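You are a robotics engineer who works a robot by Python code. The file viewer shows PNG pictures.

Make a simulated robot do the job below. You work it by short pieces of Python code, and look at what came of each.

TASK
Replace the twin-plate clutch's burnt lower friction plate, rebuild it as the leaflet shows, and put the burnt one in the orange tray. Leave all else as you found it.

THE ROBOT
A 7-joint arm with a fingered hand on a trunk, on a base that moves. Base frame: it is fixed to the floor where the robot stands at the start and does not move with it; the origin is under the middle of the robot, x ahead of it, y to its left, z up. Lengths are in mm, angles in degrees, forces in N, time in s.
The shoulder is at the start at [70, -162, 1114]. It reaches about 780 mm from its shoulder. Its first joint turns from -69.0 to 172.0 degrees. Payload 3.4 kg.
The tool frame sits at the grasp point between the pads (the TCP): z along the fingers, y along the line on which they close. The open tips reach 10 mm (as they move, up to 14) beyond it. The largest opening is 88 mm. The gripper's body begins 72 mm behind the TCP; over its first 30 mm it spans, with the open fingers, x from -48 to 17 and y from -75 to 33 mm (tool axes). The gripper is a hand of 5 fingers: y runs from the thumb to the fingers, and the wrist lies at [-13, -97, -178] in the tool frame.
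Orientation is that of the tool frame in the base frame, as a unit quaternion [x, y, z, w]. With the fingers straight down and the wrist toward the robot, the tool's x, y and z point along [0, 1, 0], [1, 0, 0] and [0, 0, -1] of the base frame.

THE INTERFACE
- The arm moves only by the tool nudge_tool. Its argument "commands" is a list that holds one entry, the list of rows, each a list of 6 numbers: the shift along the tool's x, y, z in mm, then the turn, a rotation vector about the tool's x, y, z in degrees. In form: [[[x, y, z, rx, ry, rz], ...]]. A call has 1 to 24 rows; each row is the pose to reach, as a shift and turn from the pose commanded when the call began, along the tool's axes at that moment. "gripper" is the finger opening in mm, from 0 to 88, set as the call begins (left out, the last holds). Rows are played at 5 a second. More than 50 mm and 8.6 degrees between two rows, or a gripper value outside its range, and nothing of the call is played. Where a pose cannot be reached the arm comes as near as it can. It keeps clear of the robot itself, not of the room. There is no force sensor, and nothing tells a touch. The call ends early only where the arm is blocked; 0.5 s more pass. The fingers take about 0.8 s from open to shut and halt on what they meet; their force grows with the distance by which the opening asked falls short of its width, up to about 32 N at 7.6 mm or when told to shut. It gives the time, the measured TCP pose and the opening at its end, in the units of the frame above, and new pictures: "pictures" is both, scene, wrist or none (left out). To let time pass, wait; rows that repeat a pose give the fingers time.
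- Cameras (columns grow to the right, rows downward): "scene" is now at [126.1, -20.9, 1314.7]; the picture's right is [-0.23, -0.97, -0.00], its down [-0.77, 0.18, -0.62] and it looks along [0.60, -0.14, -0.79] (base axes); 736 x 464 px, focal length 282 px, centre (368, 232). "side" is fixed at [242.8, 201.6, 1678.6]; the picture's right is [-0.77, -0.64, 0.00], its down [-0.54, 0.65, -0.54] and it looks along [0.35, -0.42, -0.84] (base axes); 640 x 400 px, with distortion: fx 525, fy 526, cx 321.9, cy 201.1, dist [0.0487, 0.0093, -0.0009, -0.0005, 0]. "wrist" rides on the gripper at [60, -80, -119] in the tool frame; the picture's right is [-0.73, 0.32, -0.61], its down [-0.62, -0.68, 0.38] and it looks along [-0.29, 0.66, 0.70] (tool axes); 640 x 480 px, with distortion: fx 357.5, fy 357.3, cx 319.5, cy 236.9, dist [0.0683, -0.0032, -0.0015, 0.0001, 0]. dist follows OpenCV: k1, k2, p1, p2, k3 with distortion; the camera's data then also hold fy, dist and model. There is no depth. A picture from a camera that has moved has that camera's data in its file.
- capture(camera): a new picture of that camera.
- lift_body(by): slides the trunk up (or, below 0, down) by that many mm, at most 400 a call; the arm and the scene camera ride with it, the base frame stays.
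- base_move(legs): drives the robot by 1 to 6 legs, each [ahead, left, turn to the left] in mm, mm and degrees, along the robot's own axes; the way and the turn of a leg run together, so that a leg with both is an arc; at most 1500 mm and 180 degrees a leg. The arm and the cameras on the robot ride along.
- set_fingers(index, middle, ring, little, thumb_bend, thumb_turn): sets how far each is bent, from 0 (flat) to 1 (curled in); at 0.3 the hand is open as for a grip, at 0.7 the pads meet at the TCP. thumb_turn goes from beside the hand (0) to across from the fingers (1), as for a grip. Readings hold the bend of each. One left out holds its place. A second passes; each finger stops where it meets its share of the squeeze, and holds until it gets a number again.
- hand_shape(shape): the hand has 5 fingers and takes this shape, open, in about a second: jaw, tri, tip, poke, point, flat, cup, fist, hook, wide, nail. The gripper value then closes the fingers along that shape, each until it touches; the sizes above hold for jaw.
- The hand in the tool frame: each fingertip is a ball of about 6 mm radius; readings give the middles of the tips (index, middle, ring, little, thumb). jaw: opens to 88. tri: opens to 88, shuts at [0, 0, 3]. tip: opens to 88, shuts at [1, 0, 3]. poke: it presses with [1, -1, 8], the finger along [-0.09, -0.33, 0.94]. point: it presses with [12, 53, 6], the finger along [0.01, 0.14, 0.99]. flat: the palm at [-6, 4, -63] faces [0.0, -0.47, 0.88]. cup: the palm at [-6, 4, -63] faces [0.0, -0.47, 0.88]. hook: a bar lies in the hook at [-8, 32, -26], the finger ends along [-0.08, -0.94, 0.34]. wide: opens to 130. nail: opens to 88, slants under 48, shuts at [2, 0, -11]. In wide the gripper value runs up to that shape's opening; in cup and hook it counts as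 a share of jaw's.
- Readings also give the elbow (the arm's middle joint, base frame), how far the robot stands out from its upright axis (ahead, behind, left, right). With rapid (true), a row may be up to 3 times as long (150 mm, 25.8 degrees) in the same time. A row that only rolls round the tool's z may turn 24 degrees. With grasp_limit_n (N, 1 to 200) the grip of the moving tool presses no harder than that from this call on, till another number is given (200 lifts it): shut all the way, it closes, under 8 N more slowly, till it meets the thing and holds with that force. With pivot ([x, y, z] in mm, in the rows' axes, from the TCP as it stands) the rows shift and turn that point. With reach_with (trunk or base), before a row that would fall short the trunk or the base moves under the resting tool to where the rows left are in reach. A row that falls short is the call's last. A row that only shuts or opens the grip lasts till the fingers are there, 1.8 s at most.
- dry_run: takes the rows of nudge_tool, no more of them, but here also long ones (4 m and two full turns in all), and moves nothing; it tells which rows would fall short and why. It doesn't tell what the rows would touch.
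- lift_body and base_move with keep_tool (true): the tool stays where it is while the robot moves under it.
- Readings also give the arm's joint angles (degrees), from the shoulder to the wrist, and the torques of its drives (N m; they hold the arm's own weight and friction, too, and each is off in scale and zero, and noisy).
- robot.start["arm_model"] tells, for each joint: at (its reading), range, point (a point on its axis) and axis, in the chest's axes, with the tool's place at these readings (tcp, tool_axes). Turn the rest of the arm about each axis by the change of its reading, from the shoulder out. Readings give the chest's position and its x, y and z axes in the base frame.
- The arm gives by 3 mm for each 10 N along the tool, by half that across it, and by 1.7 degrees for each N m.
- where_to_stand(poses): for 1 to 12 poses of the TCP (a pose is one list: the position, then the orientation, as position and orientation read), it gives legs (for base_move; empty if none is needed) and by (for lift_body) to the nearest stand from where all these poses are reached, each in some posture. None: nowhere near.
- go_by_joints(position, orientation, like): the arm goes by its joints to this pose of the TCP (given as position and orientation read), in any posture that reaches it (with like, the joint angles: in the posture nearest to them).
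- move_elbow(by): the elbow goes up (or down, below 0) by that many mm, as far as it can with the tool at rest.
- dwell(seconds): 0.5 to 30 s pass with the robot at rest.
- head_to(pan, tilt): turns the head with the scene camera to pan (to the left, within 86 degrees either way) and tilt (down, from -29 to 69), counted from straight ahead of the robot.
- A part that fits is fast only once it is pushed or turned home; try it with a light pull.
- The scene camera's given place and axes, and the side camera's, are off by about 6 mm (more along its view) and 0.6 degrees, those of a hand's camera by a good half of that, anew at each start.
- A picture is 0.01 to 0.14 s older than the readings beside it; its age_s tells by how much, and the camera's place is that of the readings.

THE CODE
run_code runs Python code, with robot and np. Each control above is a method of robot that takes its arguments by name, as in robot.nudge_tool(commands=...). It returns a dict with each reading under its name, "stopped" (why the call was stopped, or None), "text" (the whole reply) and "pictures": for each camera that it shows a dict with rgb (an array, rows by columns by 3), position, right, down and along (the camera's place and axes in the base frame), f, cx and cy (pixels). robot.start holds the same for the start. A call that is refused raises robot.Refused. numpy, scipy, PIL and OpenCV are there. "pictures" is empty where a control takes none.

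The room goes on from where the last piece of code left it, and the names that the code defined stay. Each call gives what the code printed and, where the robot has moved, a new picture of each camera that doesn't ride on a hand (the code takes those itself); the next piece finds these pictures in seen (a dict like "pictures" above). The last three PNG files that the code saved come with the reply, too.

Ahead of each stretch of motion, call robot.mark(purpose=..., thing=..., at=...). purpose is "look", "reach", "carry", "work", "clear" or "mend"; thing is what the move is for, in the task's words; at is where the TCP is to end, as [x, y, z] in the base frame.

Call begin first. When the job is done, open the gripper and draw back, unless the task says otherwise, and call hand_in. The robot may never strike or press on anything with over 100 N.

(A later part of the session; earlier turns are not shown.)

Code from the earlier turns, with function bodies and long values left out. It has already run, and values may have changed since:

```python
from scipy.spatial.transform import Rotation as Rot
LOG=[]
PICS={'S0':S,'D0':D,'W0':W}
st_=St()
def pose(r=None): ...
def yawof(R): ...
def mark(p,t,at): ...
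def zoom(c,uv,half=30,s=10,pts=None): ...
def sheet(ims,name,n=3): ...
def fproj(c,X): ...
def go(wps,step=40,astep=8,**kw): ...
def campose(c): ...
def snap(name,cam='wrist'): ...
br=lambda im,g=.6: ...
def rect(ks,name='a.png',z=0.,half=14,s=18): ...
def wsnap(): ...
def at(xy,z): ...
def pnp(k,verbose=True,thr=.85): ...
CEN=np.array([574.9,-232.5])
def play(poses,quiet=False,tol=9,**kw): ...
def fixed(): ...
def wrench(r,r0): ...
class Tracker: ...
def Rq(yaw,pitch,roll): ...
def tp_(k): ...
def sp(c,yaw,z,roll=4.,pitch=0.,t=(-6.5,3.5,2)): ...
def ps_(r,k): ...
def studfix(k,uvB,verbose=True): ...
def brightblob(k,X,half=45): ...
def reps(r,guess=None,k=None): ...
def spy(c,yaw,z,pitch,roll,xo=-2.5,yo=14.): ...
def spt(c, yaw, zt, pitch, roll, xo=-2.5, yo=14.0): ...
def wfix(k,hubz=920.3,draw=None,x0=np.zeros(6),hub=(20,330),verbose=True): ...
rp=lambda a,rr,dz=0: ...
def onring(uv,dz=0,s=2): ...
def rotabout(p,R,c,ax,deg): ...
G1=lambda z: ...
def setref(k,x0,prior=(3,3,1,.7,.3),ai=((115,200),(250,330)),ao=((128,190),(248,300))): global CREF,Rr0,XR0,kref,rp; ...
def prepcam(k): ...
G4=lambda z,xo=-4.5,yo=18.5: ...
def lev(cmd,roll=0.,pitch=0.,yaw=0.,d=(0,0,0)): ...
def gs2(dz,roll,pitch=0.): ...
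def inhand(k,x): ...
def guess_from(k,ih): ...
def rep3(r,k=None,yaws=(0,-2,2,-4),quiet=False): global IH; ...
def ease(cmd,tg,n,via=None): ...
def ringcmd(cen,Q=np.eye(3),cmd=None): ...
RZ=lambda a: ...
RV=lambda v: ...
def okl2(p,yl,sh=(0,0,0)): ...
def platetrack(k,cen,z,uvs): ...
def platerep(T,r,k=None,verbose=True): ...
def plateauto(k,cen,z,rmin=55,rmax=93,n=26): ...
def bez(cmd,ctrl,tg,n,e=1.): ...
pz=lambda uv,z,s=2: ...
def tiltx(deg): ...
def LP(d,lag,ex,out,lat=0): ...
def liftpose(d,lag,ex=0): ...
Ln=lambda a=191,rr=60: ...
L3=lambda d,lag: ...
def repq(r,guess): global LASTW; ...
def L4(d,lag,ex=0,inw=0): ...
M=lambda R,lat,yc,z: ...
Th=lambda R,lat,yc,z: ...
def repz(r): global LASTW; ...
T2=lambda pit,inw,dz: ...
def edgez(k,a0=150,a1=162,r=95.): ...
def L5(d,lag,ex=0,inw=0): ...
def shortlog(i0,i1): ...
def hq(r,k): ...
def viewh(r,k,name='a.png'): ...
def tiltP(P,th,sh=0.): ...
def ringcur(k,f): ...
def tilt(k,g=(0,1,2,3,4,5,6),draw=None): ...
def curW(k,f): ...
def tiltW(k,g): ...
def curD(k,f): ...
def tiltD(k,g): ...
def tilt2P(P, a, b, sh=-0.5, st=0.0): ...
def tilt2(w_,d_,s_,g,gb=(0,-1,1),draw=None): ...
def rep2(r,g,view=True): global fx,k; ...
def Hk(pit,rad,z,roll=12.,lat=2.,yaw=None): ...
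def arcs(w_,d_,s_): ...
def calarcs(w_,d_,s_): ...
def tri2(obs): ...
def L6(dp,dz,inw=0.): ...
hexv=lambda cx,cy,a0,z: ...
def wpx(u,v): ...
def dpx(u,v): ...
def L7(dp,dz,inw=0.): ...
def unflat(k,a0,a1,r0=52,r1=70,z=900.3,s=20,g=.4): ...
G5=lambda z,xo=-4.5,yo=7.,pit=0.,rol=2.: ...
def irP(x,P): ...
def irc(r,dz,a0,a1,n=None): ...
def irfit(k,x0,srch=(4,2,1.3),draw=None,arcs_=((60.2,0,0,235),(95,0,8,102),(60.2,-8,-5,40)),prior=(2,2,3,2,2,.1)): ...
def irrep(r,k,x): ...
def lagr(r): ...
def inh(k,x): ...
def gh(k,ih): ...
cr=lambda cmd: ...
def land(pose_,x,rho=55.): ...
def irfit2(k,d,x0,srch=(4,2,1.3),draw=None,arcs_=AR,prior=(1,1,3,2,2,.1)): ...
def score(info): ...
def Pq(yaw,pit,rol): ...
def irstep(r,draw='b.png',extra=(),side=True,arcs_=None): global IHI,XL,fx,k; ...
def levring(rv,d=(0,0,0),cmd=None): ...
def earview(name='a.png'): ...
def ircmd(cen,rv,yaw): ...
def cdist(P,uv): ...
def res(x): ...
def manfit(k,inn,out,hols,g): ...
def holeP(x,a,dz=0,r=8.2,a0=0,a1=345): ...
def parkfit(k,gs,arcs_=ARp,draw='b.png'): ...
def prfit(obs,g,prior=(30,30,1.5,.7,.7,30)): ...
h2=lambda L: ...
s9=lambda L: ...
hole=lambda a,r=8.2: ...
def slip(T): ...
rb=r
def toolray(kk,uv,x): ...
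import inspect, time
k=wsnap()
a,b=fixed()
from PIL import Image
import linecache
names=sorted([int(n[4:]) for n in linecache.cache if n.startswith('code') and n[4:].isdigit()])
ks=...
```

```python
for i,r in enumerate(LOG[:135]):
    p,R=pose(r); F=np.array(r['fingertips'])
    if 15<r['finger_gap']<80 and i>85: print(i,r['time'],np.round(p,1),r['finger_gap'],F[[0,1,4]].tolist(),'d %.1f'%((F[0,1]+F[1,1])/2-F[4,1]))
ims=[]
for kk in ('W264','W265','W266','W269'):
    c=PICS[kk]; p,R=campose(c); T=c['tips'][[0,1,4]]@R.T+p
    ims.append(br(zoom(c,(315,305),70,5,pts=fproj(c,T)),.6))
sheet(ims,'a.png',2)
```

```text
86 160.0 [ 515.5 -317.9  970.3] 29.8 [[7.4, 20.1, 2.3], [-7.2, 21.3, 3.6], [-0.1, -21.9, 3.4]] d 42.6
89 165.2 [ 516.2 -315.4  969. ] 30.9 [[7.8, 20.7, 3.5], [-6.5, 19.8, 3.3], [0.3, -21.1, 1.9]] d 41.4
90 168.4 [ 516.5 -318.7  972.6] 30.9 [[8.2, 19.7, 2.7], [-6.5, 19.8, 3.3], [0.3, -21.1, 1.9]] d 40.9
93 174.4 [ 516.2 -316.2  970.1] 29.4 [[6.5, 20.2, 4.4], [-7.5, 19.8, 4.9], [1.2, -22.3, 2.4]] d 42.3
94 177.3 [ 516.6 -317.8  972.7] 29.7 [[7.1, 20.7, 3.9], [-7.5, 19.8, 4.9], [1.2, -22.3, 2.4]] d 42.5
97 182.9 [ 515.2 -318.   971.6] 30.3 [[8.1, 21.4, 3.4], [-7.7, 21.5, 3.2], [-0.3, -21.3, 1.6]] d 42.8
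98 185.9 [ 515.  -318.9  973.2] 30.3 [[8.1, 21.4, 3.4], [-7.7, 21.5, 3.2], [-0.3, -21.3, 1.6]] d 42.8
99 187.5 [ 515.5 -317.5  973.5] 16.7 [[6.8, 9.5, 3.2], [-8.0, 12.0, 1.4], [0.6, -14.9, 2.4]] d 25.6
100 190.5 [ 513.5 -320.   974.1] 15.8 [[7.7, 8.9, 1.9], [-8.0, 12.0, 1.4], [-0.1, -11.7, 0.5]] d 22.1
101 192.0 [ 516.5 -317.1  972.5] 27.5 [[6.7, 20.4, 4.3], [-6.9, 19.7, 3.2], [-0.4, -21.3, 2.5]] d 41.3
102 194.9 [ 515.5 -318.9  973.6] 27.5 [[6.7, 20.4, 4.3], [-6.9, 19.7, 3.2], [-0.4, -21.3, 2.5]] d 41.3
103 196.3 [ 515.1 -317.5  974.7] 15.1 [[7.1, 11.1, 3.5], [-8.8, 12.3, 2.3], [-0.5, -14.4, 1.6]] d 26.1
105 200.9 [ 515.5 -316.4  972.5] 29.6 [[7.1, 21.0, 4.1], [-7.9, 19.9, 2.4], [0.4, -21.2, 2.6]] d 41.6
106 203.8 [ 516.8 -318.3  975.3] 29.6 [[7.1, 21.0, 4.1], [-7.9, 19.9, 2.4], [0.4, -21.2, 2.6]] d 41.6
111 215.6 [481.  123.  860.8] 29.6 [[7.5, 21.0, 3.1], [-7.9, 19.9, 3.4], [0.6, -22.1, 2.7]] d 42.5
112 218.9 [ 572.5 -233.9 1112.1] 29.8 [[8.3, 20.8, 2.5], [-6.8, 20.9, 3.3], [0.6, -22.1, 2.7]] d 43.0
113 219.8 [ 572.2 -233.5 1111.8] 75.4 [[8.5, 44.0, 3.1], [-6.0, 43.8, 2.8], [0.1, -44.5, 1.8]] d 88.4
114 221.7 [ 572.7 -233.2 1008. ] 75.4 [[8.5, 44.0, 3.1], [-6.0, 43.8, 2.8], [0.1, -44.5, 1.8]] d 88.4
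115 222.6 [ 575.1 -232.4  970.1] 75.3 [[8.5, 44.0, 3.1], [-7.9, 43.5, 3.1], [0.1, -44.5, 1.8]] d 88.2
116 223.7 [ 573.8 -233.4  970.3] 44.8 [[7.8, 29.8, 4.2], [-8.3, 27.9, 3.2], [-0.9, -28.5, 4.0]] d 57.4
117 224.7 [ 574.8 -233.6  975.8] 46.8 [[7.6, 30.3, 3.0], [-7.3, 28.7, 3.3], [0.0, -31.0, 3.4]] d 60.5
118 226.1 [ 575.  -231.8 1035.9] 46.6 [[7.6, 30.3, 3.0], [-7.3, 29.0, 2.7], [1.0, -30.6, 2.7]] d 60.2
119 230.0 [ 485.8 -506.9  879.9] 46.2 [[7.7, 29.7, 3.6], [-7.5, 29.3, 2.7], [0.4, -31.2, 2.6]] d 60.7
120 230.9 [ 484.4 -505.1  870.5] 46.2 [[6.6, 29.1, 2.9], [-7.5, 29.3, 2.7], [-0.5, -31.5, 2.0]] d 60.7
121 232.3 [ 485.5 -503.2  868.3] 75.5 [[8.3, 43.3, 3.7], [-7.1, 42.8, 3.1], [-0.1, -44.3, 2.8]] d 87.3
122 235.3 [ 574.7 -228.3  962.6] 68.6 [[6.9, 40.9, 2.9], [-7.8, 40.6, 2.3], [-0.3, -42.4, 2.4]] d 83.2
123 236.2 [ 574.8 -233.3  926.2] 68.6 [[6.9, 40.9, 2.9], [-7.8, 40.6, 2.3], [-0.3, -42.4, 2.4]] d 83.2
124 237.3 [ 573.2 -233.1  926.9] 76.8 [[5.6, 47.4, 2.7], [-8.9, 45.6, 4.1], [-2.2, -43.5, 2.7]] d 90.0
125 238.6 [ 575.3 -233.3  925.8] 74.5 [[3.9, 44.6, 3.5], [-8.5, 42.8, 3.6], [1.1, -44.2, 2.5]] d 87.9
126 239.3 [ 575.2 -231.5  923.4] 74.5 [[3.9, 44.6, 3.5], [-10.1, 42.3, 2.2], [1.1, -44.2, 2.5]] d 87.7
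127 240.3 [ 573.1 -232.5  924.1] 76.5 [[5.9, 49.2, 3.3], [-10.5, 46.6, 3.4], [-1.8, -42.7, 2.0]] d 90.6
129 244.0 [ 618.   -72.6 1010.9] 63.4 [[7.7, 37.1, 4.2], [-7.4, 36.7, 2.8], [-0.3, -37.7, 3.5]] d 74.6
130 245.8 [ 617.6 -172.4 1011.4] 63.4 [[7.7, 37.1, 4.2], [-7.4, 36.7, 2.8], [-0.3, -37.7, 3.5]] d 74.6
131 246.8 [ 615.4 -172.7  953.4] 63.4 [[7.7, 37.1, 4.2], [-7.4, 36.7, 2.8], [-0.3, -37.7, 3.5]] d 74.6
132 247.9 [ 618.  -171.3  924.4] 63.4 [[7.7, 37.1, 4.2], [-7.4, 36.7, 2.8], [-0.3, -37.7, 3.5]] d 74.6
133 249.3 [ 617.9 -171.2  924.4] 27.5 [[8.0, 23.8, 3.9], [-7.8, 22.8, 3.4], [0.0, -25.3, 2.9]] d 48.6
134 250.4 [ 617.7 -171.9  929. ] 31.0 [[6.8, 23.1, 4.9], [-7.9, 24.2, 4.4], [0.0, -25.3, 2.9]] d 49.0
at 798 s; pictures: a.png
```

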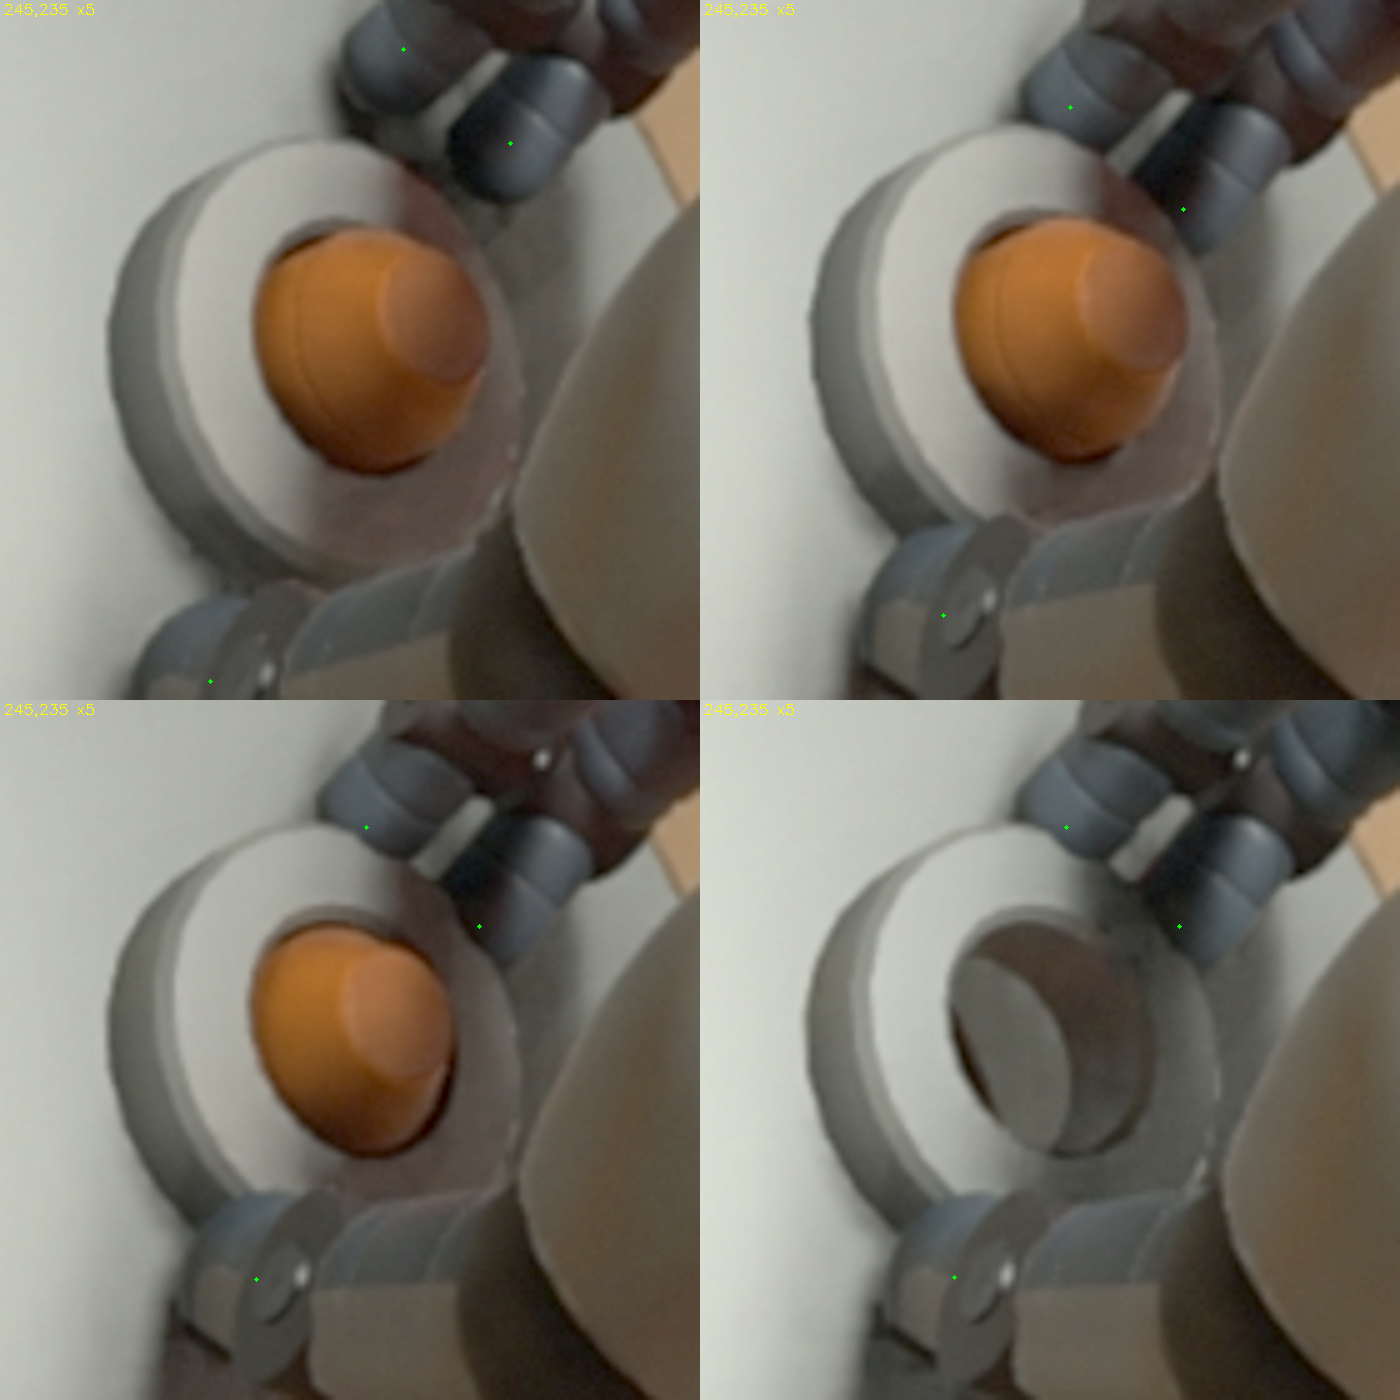

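```python
def heights(kref,ks,ztop,rmin=55):
    T=plateauto(kref,CEN,ztop,rmin=rmin,n=22)
    for kk in ks:
        c=PICS[kk]; p,R=campose(c)
        if kk==kref or kk<kref: cen=at(CEN,ztop); n=np.array([0,0,1.]); e=0
        else:
            platerep(T,None,kk,False); cen=T.cen; n=T.n
        W=c['tips'][[0,1,4]]@R.T+p; h=(W-cen)@n; rad=np.linalg.norm((W-cen)-np.outer(h,n),axis=1)
        print(kk,'cmd z %.1f'%c['cmd'][0][2],'tcp z %.1f'%p[2],'tcp over plate %.2f'%((p-cen)@n),'h',np.round(h,1),'rad',np.round(rad,1),'n in tool',np.round(np.degrees(R.T@n)[:2],1),'cen in tool',np.round(R.T@(cen-p),1),'tipz',c['tips'][[0,1,4],2])
heights('W265',['W264','W265','W266','W267','W268','W269'],912.3)
heights('W256',['W255','W256','W257'],912.3)
last=sorted([int(kk[1:]) for kk in PICS if kk[0]=='W' and kk[1:].isdigit()])[-12:]
for n in last: c=PICS['W%d'%n]; print(n,np.round(c['cmd'][0],1),c['tips'][[0,1,4]].tolist())
```

```text
W264 cmd z 919.1 tcp z 922.4 tcp over plate 10.09 h [8.4 7.5 7.1] rad [32.9 33.4 30.3] n in tool [0.4 0.2] cen in tool [ 0.1 -0.8 10.1] tipz [1.9 2.7 2.9]
W265 cmd z 919.1 tcp z 922.9 tcp over plate 10.57 h [6.2 7.3 7.1] rad [25.6 24.3 25.3] n in tool [ 0.4 -0.1] cen in tool [ 0.4  0.3 10.6] tipz [4.4 3.2 3.5]
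W266 cmd z 929.5 tcp z 927.3 tcp over plate 10.62 h [7.2 6.7 7.2] rad [22.5 23.1 22.5] n in tool [1.2 0.4] cen in tool [ 0.7  0.5 10.6] tipz [3.7 3.9 3.3]
W267 cmd z 929.5 tcp z 927.3 tcp over plate 10.62 h [7.2 6.7 7.2] rad [22.5 23.1 22.5] n in tool [1.3 0.4] cen in tool [ 0.6  0.4 10.6] tipz [3.7 3.9 3.3]
W268 cmd z 955.0 tcp z 953.3 tcp over plate 10.91 h [7.6 6.9 7.8] rad [22.4 23.  22.7] n in tool [1.8 0.3] cen in tool [ 0.6  0.6 10.9] tipz [3.7 3.9 3. ]
W269 cmd z 1000.0 tcp z 999.8 tcp over plate 11.00 h [7.6 7.  7.9] rad [22.4 23.  22.7] n in tool [1.7 0.3] cen in tool [ 0.6  0.6 11. ] tipz [3.7 3.9 3. ]
W255 cmd z 920.3 tcp z 922.2 tcp over plate 9.87 h [7.2 7.6 7.6] rad [30.8 32.4 32.4] n in tool [0.3 0.3] cen in tool [0.3 0.  9.9] tipz [2.9 2.4 2.1]
W256 cmd z 920.3 tcp z 922.2 tcp over plate 9.90 h [6.  6.9 7.2] rad [25.6 22.5 26.6] n in tool [ 0.2 -0.1] cen in tool [ 0.  -0.1  9.9] tipz [3.9 2.9 2.7]
W257 cmd z 934.0 tcp z 932.2 tcp over plate 10.88 h [6.9 8.1 8.9] rad [23.  22.3 23.4] n in tool [3.1 0.3] cen in tool [-0.1  0.2 10.9] tipz [4.6 2.5 1.8]
399 [494.8 -35.9 847.4] [[2.2, 10.5, -10.8], [-8.5, -2.2, -47.5], [1.3, -15.4, -11.4]]
400 [494.8 -35.9 886.1] [[1.2, 19.4, -9.7], [-7.6, -3.1, -39.9], [0.7, -20.2, -10.8]]
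401 [ 574.9 -232.5  919. ] [[7.3, 29.4, 3.6], [-8.3, 31.1, 2.6], [-0.3, -27.9, 3.6]]
402 [ 572.4 -232.9  904.9] [[6.1, 31.4, 2.4], [-7.1, 30.7, 3.3], [-0.3, -31.4, 3.6]]
403 [ 572.4 -232.9  904.9] [[7.0, 23.2, 3.2], [-6.8, 22.3, 2.8], [-0.3, -23.1, 1.5]]
404 [ 573.  -233.2  918. ] [[6.2, 17.7, 2.5], [-7.2, 20.2, 3.8], [1.2, -13.1, 0.8]]
405 [ 573.5 -233.   918. ] [[7.7, 31.2, 3.7], [-8.1, 30.0, 3.5], [-0.7, -30.8, 1.9]]
406 [ 573.5 -233.   904. ] [[7.7, 31.2, 3.7], [-8.1, 30.0, 3.5], [0.7, -32.1, 1.6]]
407 [ 573.5 -233.   904. ] [[8.1, 21.0, 3.0], [-7.1, 19.2, 2.9], [0.3, -24.8, 2.1]]
408 [ 573.5 -233.   917. ] [[7.2, 20.4, 4.5], [-6.8, 20.1, 4.1], [-0.2, -24.5, 1.9]]
409 [ 573.5 -233.   953. ] [[7.1, 3.0, 3.2], [-8.5, 2.2, 2.6], [-0.5, -2.9, 2.4]]
410 [ 573.5 -233.   953. ] [[7.1, 3.0, 3.2], [-8.5, 2.2, 2.6], [-0.5, -2.9, 2.4]]
at 798 s; pictures: none, as the robot has not moved
```

```python
heights('W407',['W406','W407','W408'],900.3,rmin=60)
heights('W403',['W402','W403'],900.3,rmin=60)
ims=[]
for kk in ('W406','W407','W408','W403'):
    c=PICS[kk]; p,R=campose(c); T=c['tips'][[0,1,4]]@R.T+p
    print(kk,np.round(p,2),np.round(np.degrees(Rot.from_matrix(R@c['cmd'][1].T).as_rotvec()),2))
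    ims.append(br(zoom(c,(315,305),70,5,pts=fproj(c,T)),.45))
sheet(ims,'a.png',2)
```

```text
W406 cmd z 904.0 tcp z 908.7 tcp over plate 8.36 h [4.9 5.1 6.5] rad [30.6 29.3 33.8] n in tool [0.2 0.5] cen in tool [-0.4  1.6  8.4] tipz [3.7 3.5 1.6]
W407 cmd z 904.0 tcp z 908.9 tcp over plate 8.58 h [5.9 5.8 6.2] rad [23.  20.7 24.4] n in tool [0.5 0.6] cen in tool [-0.3 -0.4  8.6] tipz [3.  2.9 2.1]
W408 cmd z 917.0 tcp z 916.1 tcp over plate 9.68 h [5.3 5.7 7.6] rad [21.8 21.3 24.4] n in tool [-0.1  0.4] cen in tool [-0.1 -0.2  9.7] tipz [4.5 4.1 1.9]
W402 cmd z 904.9 tcp z 910.2 tcp over plate 9.93 h [6.1 5.1 7.8] rad [29.8 29.3 33.6] n in tool [ 0.4 -2.8] cen in tool [-0.1  2.6  9.8] tipz [2.4 3.3 3.6]
W403 cmd z 904.9 tcp z 909.9 tcp over plate 9.63 h [5.4 5.7 9.2] rad [22.5 21.8 24.7] n in tool [ 0.4 -2.7] cen in tool [0.4 2.  9.5] tipz [3.2 2.8 1.5]
W406 [ 573.53 -231.4   908.66] [ 0.3   0.24 -0.21]
W407 [ 575.33 -232.42  908.88] [ 0.53 -0.   -0.25]
W408 [ 575.91 -232.24  916.07] [ 0.34  0.02 -0.22]
W403 [ 573.3  -232.22  909.93] [ 0.25 -0.45 -0.32]
at 798 s; pictures: a.png
```

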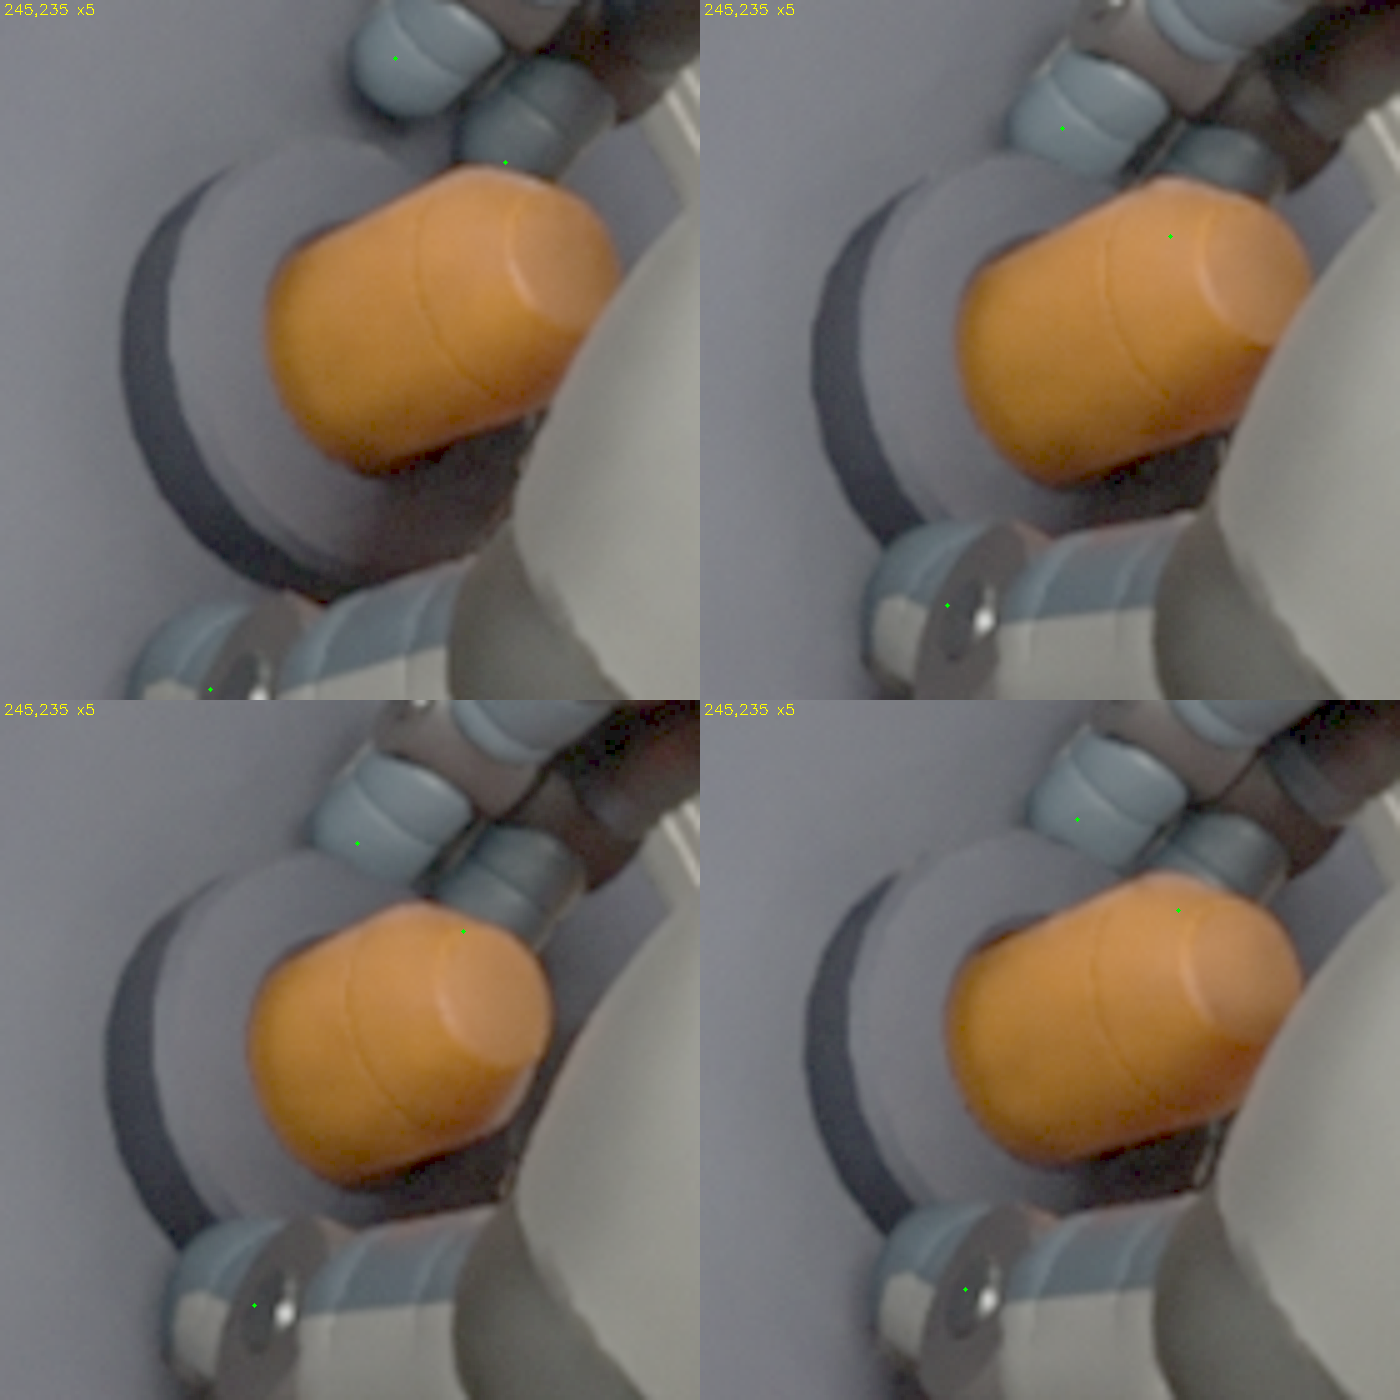

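```python
print(st_.r['text'][:1500]); print(st_.r.keys())
def row(i):
    r=LOG[i]; F=np.array(r['fingertips']); p,R=pose(r)
    print(i,r['time'],np.round(p,1),'gap',r['finger_gap'],'d %.1f'%((F[0,1]+F[1,1])/2-F[4,1]),'x',F[[0,1,4],0],'z',F[[0,1,4],2],r['bend'])
for i in list(range(115,121))+list(range(132,160))+list(range(353,359))+list(range(364,374))+list(range(537,545)): row(i)
```

```text
, -231.0, 953.1]
orientation: [0.844, 0.536, 0.006, 0.003]
finger_gap: 0.1
shape: tri
bend: [0.71, 0.71, 0.96, 0.97, 0.7, 1.0]
fingertips: [[7.1, 3.0, 3.2], [-8.5, 2.2, 2.6], [-20.9, -6.0, -47.9], [-29.8, -6.3, -53.4], [-0.5, -2.9, 2.4]]
joint angles: [107.1, 36.5, -133.7, 126.8, 45.0, -75.1, 128.7]
joint torques: [8.93, -1.6, 0.39, -0.62, -0.22, -0.29, -0.01]
elbow: [440.8, -409.0, 1283.0]
joints allow a turn about the tool's z of: [80.0, -60.0]
trunk travel left (down, up): [-712.0, 228.0]
robot x, y, heading: [115.7, -80.1, -0.1]
stands out: [492.0, 261.0, 261.0, 405.0]
chest position: [118.7, -83.1, 1225.6]
chest axes: [[1.0, 0.0004, -0.0008], [-0.0004, 1.0, 0.0014], [0.0008, -0.0014, 1.0]]
head pan, tilt: [-13.2, 52.0]
dict_keys(['stopped', 'text', 'time', 'position', 'orientation', 'finger_gap', 'shape', 'bend', 'fingertips', 'joint angles', 'joint torques', 'elbow', "joints allow a turn about the tool's z of", 'trunk travel left (down, up)', 'robot x, y, heading', 'stands out', 'chest position', 'chest axes', 'head pan, tilt', 'pictures'])
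115 222.6 [ 575.1 -232.4  970.1] gap 75.3 d 88.2 x [ 8.5 -7.9  0.1] z [3.1 3.1 1.8] [0.36, 0.35, 0.95, 0.96, 0.37, 0.98]
116 223.7 [ 573.8 -233.4  970.3] gap 44.8 d 57.4 x [ 7.8 -8.3 -0.9] z [4.2 3.2 4. ] [0.48, 0.49, 0.97, 0.98, 0.51, 1.0]
117 224.7 [ 574.8 -233.6  975.8] gap 46.8 d 60.5 x [ 7.6 -7.3  0. ] z [3.  3.3 3.4] [0.48, 0.49, 1.0, 1.0, 0.48, 1.0]
118 226.1 [ 575.  -231.8 1035.9] gap 46.6 d 60.2 x [ 7.6 -7.3  1. ] z [3.  2.7 2.7] [0.48, 0.49, 1.0, 1.0, 0.49, 0.99]
119 230.0 [ 485.8 -506.9  879.9] gap 46.2 d 60.7 x [ 7.7 -7.5  0.4] z [3.6 2.7 2.6] [0.48, 0.49, 1.0, 1.0, 0.49, 1.0]
120 230.9 [ 484.4 -505.1  870.5] gap 46.2 d 60.7 x [ 6.6 -7.5 -0.5] z [2.9 2.7 2. ] [0.48, 0.49, 1.0, 1.0, 0.49, 1.0]
132 247.9 [ 618.  -171.3  924.4] gap 63.4 d 74.6 x [ 7.7 -7.4 -0.3] z [4.2 2.8 3.5] [0.41, 0.42, 0.95, 0.96, 0.42, 0.99]
133 249.3 [ 617.9 -171.2  924.4] gap 27.5 d 48.6 x [ 8.  -7.8  0. ] z [3.9 3.4 2.9] [0.54, 0.54, 0.98, 0.99, 0.55, 1.0]
134 250.4 [ 617.7 -171.9  929. ] gap 31.0 d 49.0 x [ 6.8 -7.9  0. ] z [4.9 4.4 2.9] [0.54, 0.54, 1.0, 1.0, 0.55, 1.0]
135 251.4 [ 618.  -172.3  938.4] gap 26.7 d 42.1 x [ 7.  -6.7 -0.3] z [4.6 4.1 3.5] [0.56, 0.56, 0.97, 0.98, 0.58, 1.0]
136 252.9 [ 617.7 -172.2  938.2] gap 28.5 d 42.1 x [ 7.  -6.7 -0.3] z [4.6 4.1 3.5] [0.56, 0.56, 0.95, 0.96, 0.57, 1.0]
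137 254.5 [ 574.1 -231.2  950.7] gap 59.7 d 70.5 x [ 6.8 -7.  -0.5] z [4.  4.2 3.2] [0.43, 0.44, 0.95, 0.96, 0.43, 0.99]
138 255.3 [ 573.7 -233.5  932.9] gap 59.7 d 70.5 x [ 6.8 -7.  -0.5] z [4.  4.2 3.2] [0.43, 0.44, 0.95, 0.96, 0.43, 0.99]
139 256.6 [ 574.7 -230.7  922.9] gap 59.5 d 70.2 x [ 6.8 -6.5 -0.5] z [4.  2.6 3.2] [0.43, 0.44, 0.95, 0.96, 0.43, 0.99]
140 257.4 [ 574.3 -231.2  923.1] gap 50.1 d 60.3 x [ 7.2 -6.6  0.3] z [3.5 3.  3.3] [0.47, 0.49, 0.97, 0.98, 0.46, 1.0]
141 258.3 [ 573.6 -231.7  921.9] gap 28.0 d 44.1 x [ 7.  -7.5  2.2] z [2.7 2.2 1.8] [0.56, 0.57, 1.0, 1.0, 0.55, 1.0]
142 260.0 [ 575.4 -232.2  933.9] gap 18.0 d 30.5 x [ 6.9 -7.4 -0.2] z [3.  2.6 2.4] [0.61, 0.63, 1.0, 1.0, 0.61, 1.0]
143 260.8 [ 574.2 -231.9  931.3] gap 46.0 d 60.2 x [ 7.9 -7.   0.4] z [2.8 3.6 2.1] [0.49, 0.48, 0.96, 0.98, 0.51, 1.0]
144 261.7 [ 576.3 -230.8  922.2] gap 47.3 d 61.1 x [ 7.9 -7.1  0.8] z [2.8 3.4 2. ] [0.48, 0.49, 0.95, 0.96, 0.49, 1.0]
145 262.3 [ 575.  -231.4  923. ] gap 39.0 d 51.8 x [ 8.6 -7.1 -0.5] z [2.9 2.9 2.4] [0.54, 0.55, 0.95, 0.96, 0.5, 1.0]
146 263.1 [ 575.1 -231.   923. ] gap 32.2 d 45.1 x [ 7.7 -8.1 -0.3] z [3.  2.4 2.3] [0.57, 0.57, 0.96, 0.97, 0.55, 1.0]
147 263.8 [ 576.9 -234.7  923.5] gap 21.9 d 40.8 x [ 10.6 -12.2  -0.1] z [3.3 1.7 2.6] [0.56, 0.62, 1.0, 1.0, 0.55, 1.0]
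148 264.6 [ 579.9 -232.4  930.8] gap 17.3 d 3.8 x [ 4.1 -7.3 -5. ] z [ 0.6 -0.4 -6.2] [0.72, 0.71, 1.0, 1.0, 0.65, 1.0]
149 265.5 [ 574.8 -232.1  948.2] gap 2.4 d 8.9 x [ 7.3 -7.4 -1.2] z [ 3.   3.4 -0.2] [0.71, 0.71, 0.97, 0.98, 0.67, 1.0]
150 266.5 [ 574.9 -232.2  948.3] gap 59.4 d 72.8 x [ 7.2 -6.8  0. ] z [3.  3.3 2.3] [0.43, 0.42, 0.95, 0.96, 0.44, 0.99]
151 267.6 [ 574.6 -231.5  922.6] gap 59.4 d 72.8 x [ 7.2 -6.8  0. ] z [3.  3.3 2.3] [0.43, 0.42, 0.95, 0.96, 0.43, 0.99]
152 268.7 [ 569.8 -230.7  923.6] gap 76.7 d 91.5 x [ 5.3 -6.3 -4.4] z [2.3 3.3 3. ] [0.33, 0.33, 0.95, 0.96, 0.32, 1.0]
153 269.4 [ 569.8 -230.8  924. ] gap 76.7 d 89.9 x [ 5.  -6.2 -4.1] z [1.3 4.  2.5] [0.33, 0.32, 0.95, 0.96, 0.32, 1.0]
154 270.0 [ 570.6 -230.3  925.2] gap 76.7 d 90.2 x [ 5.  -5.3 -4.1] z [1.3 4.4 2.5] [0.33, 0.32, 0.95, 0.96, 0.32, 1.0]
155 270.3 [ 571.4 -231.3  926.9] gap 76.8 d 90.3 x [ 4.2 -5.6 -4.1] z [0.9 3.3 2.5] [0.33, 0.31, 0.95, 0.96, 0.32, 1.0]
156 272.3 [ 571.  -230.9  928.6] gap 76.9 d 90.3 x [ 4.2 -5.6 -6.3] z [0.9 3.3 3.4] [0.32, 0.31, 0.95, 0.96, 0.32, 1.0]
157 273.2 [ 575.  -231.7  927.9] gap 62.7 d 71.3 x [ 7.2 -7.4 -0.8] z [4.3 2.9 3.1] [0.43, 0.43, 0.95, 0.96, 0.41, 0.99]
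158 275.0 [ 552.1 -221.7  974.1] gap 60.2 d 74.3 x [ 6.4 -7.5  0.9] z [4.1 2.9 2.1] [0.42, 0.42, 0.95, 0.96, 0.44, 0.99]
159 276.3 [ 501.3 -221.2  976.2] gap 60.2 d 74.3 x [ 6.4 -7.5  0.9] z [4.1 2.9 2.1] [0.42, 0.42, 0.95, 0.96, 0.44, 0.99]
353 526.2 [ 573.5 -231.5  927.4] gap 49.8 d 62.2 x [ 6.6 -6.7  0.5] z [3.8 2.4 2.9] [0.47, 0.48, 0.95, 0.96, 0.48, 1.0]
354 527.1 [ 575.1 -231.8  922.9] gap 49.1 d 63.2 x [ 7.2 -6.7 -0.7] z [2.9 2.4 2.1] [0.48, 0.47, 0.95, 0.96, 0.49, 1.0]
355 528.1 [ 575.1 -231.8  923. ] gap 37.7 d 49.5 x [ 8.3 -6.4 -0.1] z [3.9 2.9 2.7] [0.54, 0.55, 0.95, 0.96, 0.52, 1.0]
356 529.5 [ 575.5 -232.3  932.8] gap 31.0 d 44.8 x [ 8.3 -6.7 -0.2] z [4.6 2.5 1.8] [0.55, 0.56, 1.0, 1.0, 0.55, 1.0]
357 531.0 [ 574.2 -232.4  954.2] gap 0.1 d 12.4 x [ 7.6 -8.6 -0.5] z [3.9 3.6 3.1] [0.67, 0.7, 0.95, 0.96, 0.71, 1.0]
358 532.4 [ 529.2 -251.5  937.5] gap 28.6 d 42.9 x [ 6.6 -6.  -0.3] z [2.8 4.  3.7] [0.57, 0.56, 0.95, 0.96, 0.57, 1.0]
364 541.4 [ 576.4 -231.3  928.4] gap 50.2 d 63.1 x [ 8.1 -7.4  0.5] z [1.9 2.7 2.4] [0.47, 0.47, 0.95, 0.96, 0.47, 1.0]
365 542.3 [ 575.6 -230.4  922.7] gap 50.2 d 62.5 x [ 8.1 -7.4  0.3] z [1.9 2.7 2.9] [0.47, 0.47, 0.95, 0.96, 0.47, 1.0]
366 544.0 [ 574.3 -232.6  924.2] gap 32.9 d 49.0 x [ 7.6 -7.5 -0.4] z [4.4 3.2 3.5] [0.52, 0.53, 0.95, 0.96, 0.57, 1.0]
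367 545.6 [ 574.7 -231.8  926.9] gap 30.4 d 43.9 x [ 7.4 -8.2 -0.2] z [3.7 3.9 3.3] [0.54, 0.55, 1.0, 1.0, 0.57, 1.0]
368 547.1 [ 574.7 -231.8  926.9] gap 30.0 d 43.9 x [ 7.4 -8.2 -0.2] z [3.7 3.9 3.3] [0.54, 0.55, 1.0, 1.0, 0.57, 1.0]
369 549.1 [ 575.4 -233.5  954.7] gap 29.9 d 44.0 x [ 7.4 -8.2  0.2] z [3.7 3.9 3. ] [0.54, 0.55, 1.0, 1.0, 0.59, 1.0]
370 551.1 [ 575.5 -232.3  999.6] gap 29.9 d 44.0 x [ 7.4 -8.2  0.2] z [3.7 3.9 3. ] [0.54, 0.55, 1.0, 1.0, 0.59, 1.0]
371 555.0 [ 485.4 -500.5  911.4] gap 0.0 d 1.5 x [ 7.3 -8.8  0.1] z [3.2 2.  0.6] [0.7, 0.72, 0.99, 0.99, 0.7, 1.0]
372 556.4 [ 480.6 -498.2  928.9] gap 23.6 d 38.5 x [ 7.6 -8.2 -0.4] z [4.7 3.1 2.8] [0.57, 0.58, 0.95, 0.98, 0.6, 1.0]
373 557.3 [ 480.8 -498.2  928.8] gap 80.2 d 71.3 x [-0.3 -5.5 -0.1] z [  2.3 -36.    1.7] [0.32, 0.91, 0.95, 0.96, 0.34, 0.98]
537 785.2 [ 573.  -231.2  909.8] gap 49.6 d 62.4 x [ 6.1 -7.1 -0.3] z [2.4 3.3 3.6] [0.48, 0.48, 0.95, 0.96, 0.47, 1.0]
538 787.4 [ 573.1 -231.5  909.6] gap 33.7 d 45.9 x [ 7.  -6.8 -0.3] z [3.2 2.8 1.5] [0.54, 0.56, 0.99, 1.0, 0.55, 1.0]
539 788.9 [ 573.9 -232.8  918.3] gap 25.8 d 32.0 x [ 6.2 -7.2  1.2] z [2.5 3.8 0.8] [0.6, 0.57, 1.0, 1.0, 0.59, 1.0]
540 790.7 [ 574.5 -232.2  919.4] gap 46.6 d 61.4 x [ 7.7 -8.1 -0.7] z [3.7 3.5 1.9] [0.47, 0.48, 0.96, 0.98, 0.55, 1.0]
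541 792.1 [ 574.  -231.6  908.4] gap 49.4 d 62.7 x [ 7.7 -8.1  0.7] z [3.7 3.5 1.6] [0.47, 0.48, 0.95, 0.96, 0.48, 1.0]
542 793.9 [ 575.7 -231.4  908.4] gap 32.1 d 44.9 x [ 8.1 -7.1  0.3] z [3.  2.9 2.1] [0.56, 0.57, 1.0, 1.0, 0.55, 1.0]
543 795.2 [ 573.7 -232.7  915.8] gap 30.9 d 44.8 x [ 7.2 -6.8 -0.2] z [4.5 4.1 1.9] [0.56, 0.57, 1.0, 1.0, 0.55, 1.0]
544 797.5 [ 574.  -231.   953.1] gap 0.1 d 5.5 x [ 7.1 -8.5 -0.5] z [3.2 2.6 2.4] [0.71, 0.71, 0.96, 0.97, 0.7, 1.0]
at 798 s; pictures: none, as the robot has not moved
```

```python
RH=Rq(-25,-.8,0); GH=np.array([573.6,-233.1,904.6])
mark('mend','burnt friction plate',GH)
r=play([(at(GH,z),RH) for z in (949,940,928,917,910,906.5,904.6)],gripper=48,grasp_limit_n=24,quiet=True); k=wsnap(); pnp(k); ps_(r,k)
r=play([st_.cmd]*6,gripper=0,grasp_limit_n=24,quiet=True); k0=wsnap(); pnp(k0); ps_(r,k0); print(r['finger_gap'])
TP=plateauto(k0,CEN,900.3,rmin=60,n=18)
mark('carry','burnt friction plate',[720,-565,865])
r=go([(at(GH,916),RH)],step=2.9,quiet=True); k=platerep(TP,r); print(np.round(wrench(r,rb)[0][:3],1),r['finger_gap'],r['bend'],np.round(TP.ct,1))
ims=[]
for kk in (k0,k):
    c=PICS[kk]; p,R=campose(c); T=c['tips'][[0,1,4]]@R.T+p; ims.append(br(zoom(c,(315,305),70,5,pts=fproj(c,T)),.45))
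sheet(ims,'a.png',2)
```

```text
W411 n 24 med 0.33 sg [0.42 0.44 0.62] tcp [ 574.45 -231.46  908.93] -cmd [0.85 1.64 4.33] rot [ 0.42 -0.07 -0.19]
W411 lag [-2.9  0.7 -4.3] F [-1.4  0.1 -3.3] | i,m,r,t x [  8.1  -5.9 -20.1  -0.5] y [ 28.1  29.1  -7.8 -32.2] z [905.8 906.3 954.7 906.2] t 799.3
    tips [[7.5, 28.9, 3.5], [-6.6, 30.0, 2.9], [-20.5, -6.3, -46.0], [-1.3, -31.4, 2.3]] [0.49, 0.48, 0.95, 0.96, 0.5, 1.0]
W412 n 19 med 0.29 sg [0.42 0.45 0.63] tcp [ 574.78 -231.62  908.51] -cmd [1.18 1.48 3.91] rot [ 0.47 -0.06 -0.25]
W412 lag [-2.9  0.4 -3.9] F [ 2.2 -0.3 -7. ] | i,m,r,t x [  9.2  -7.7 -20.6   0.9] y [ 22.   21.6  -7.9 -22.6] z [905.9 905.6 960.  907.1] t 801.0
    tips [[8.6, 22.4, 2.9], [-8.4, 22.1, 3.1], [-21.0, -6.8, -51.7], [0.1, -22.1, 1.2]] [0.55, 0.56, 0.99, 1.0, 0.55, 1.0]
29.8
W413 e 0.051 plate centre [ 574.4 -231.2  908.4] normal [-0.1  0.2] | slip in tool [ 0.3 -0.7  0.9] turn [-0.2  0.1 -0.2] tips [[7.1, 22.4, 4.4], [-7.1, 21.5, 3.8], [0.4, -23.1, 2.1]] t 802.3
[-0.7 -0.9  5.8] 28.6 [0.55, 0.56, 1.0, 1.0, 0.55, 1.0] [-0.5 -0.3  9.1]
at 802 s; pictures: scene, side, a.png
```

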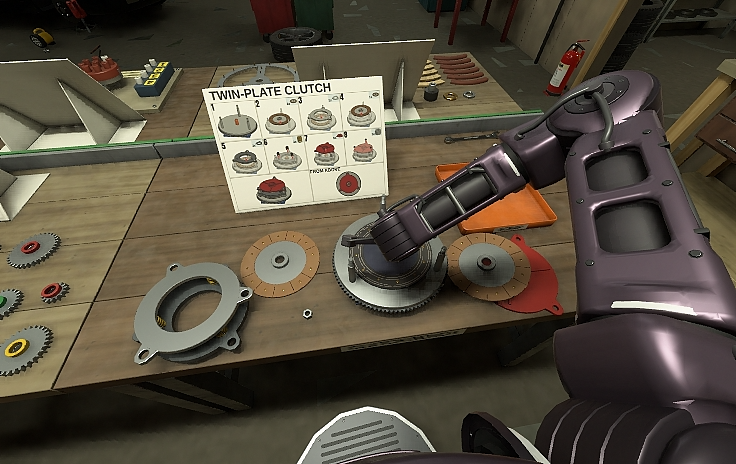

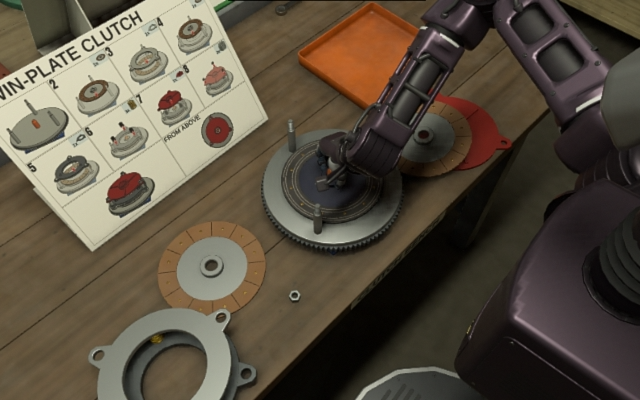

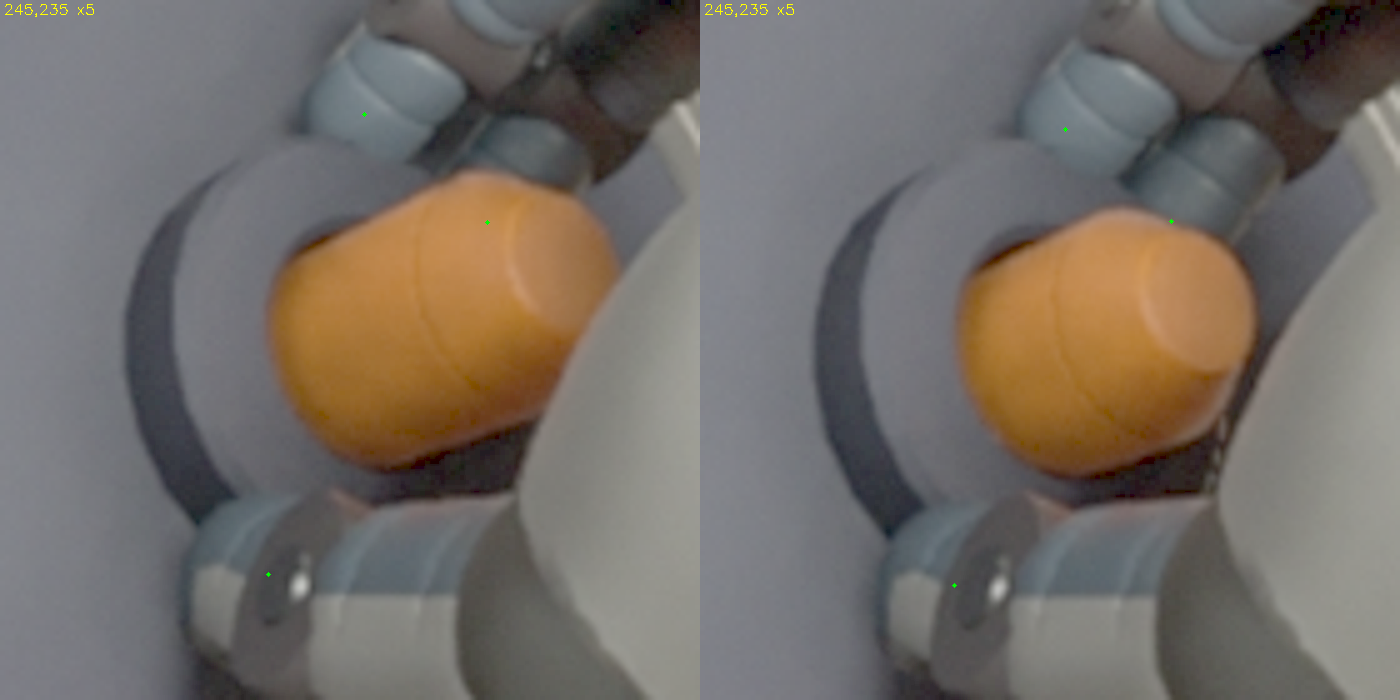

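```python
GH2=GH+[.2,-.7,0]
r=play(ease(st_.cmd,(at(GH2,934),RH),5),quiet=True); k=platerep(TP,r); print(r['finger_gap'],np.round(TP.ct,2))
if TP.ct[2]<9.7:
    r=play(ease(st_.cmd,(at(GH2,956),RH),5),quiet=True); k=platerep(TP,r); print(r['finger_gap'],np.round(TP.ct,2))
    if TP.ct[2]<9.8:
        r=play(ease(st_.cmd,(at(GH2,998),RH),6),quiet=True); k=platerep(TP,r); print(r['finger_gap'],np.round(TP.ct,2))
Image.fromarray(br(PICS[k]['rgb'],.8)).resize((1280,960),Image.LANCZOS).save('b.png')
```

```text
W414 e 0.061 plate centre [ 573.8 -232.9  926.5] normal [-0.   0.4] | slip in tool [ 0.3 -0.6  0.9] turn [-0.2 -0.1 -0.3] tips [[7.1, 22.4, 4.4], [-7.3, 21.5, 2.4], [0.4, -23.1, 2.1]] t 803.7
28.5 [-0.47 -0.25  9.15]
W415 e 0.079 plate centre [ 574.1 -233.7  947.4] normal [-0.   0.3] | slip in tool [ 0.4 -0.7  0.9] turn [-0.2 -0.2 -0.3] tips [[7.1, 22.4, 4.4], [-7.3, 21.5, 2.4], [0.4, -23.1, 2.1]] t 805.0
28.5 [-0.41 -0.27  9.11]
W416 e 0.561 plate centre [ 575.3 -231.2  998.8] normal [-1.6 -0.5] | slip in tool [ 0.1 -0.6 -5.7] turn [-1.2  1.3 -3.1] tips [[6.3, 13.0, 2.5], [-6.8, 13.6, 1.3], [0.3, -8.3, -0.7]] t 806.9
22.3 [-0.71 -0.19  2.54]
at 807 s; pictures: scene, side, b.png
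```

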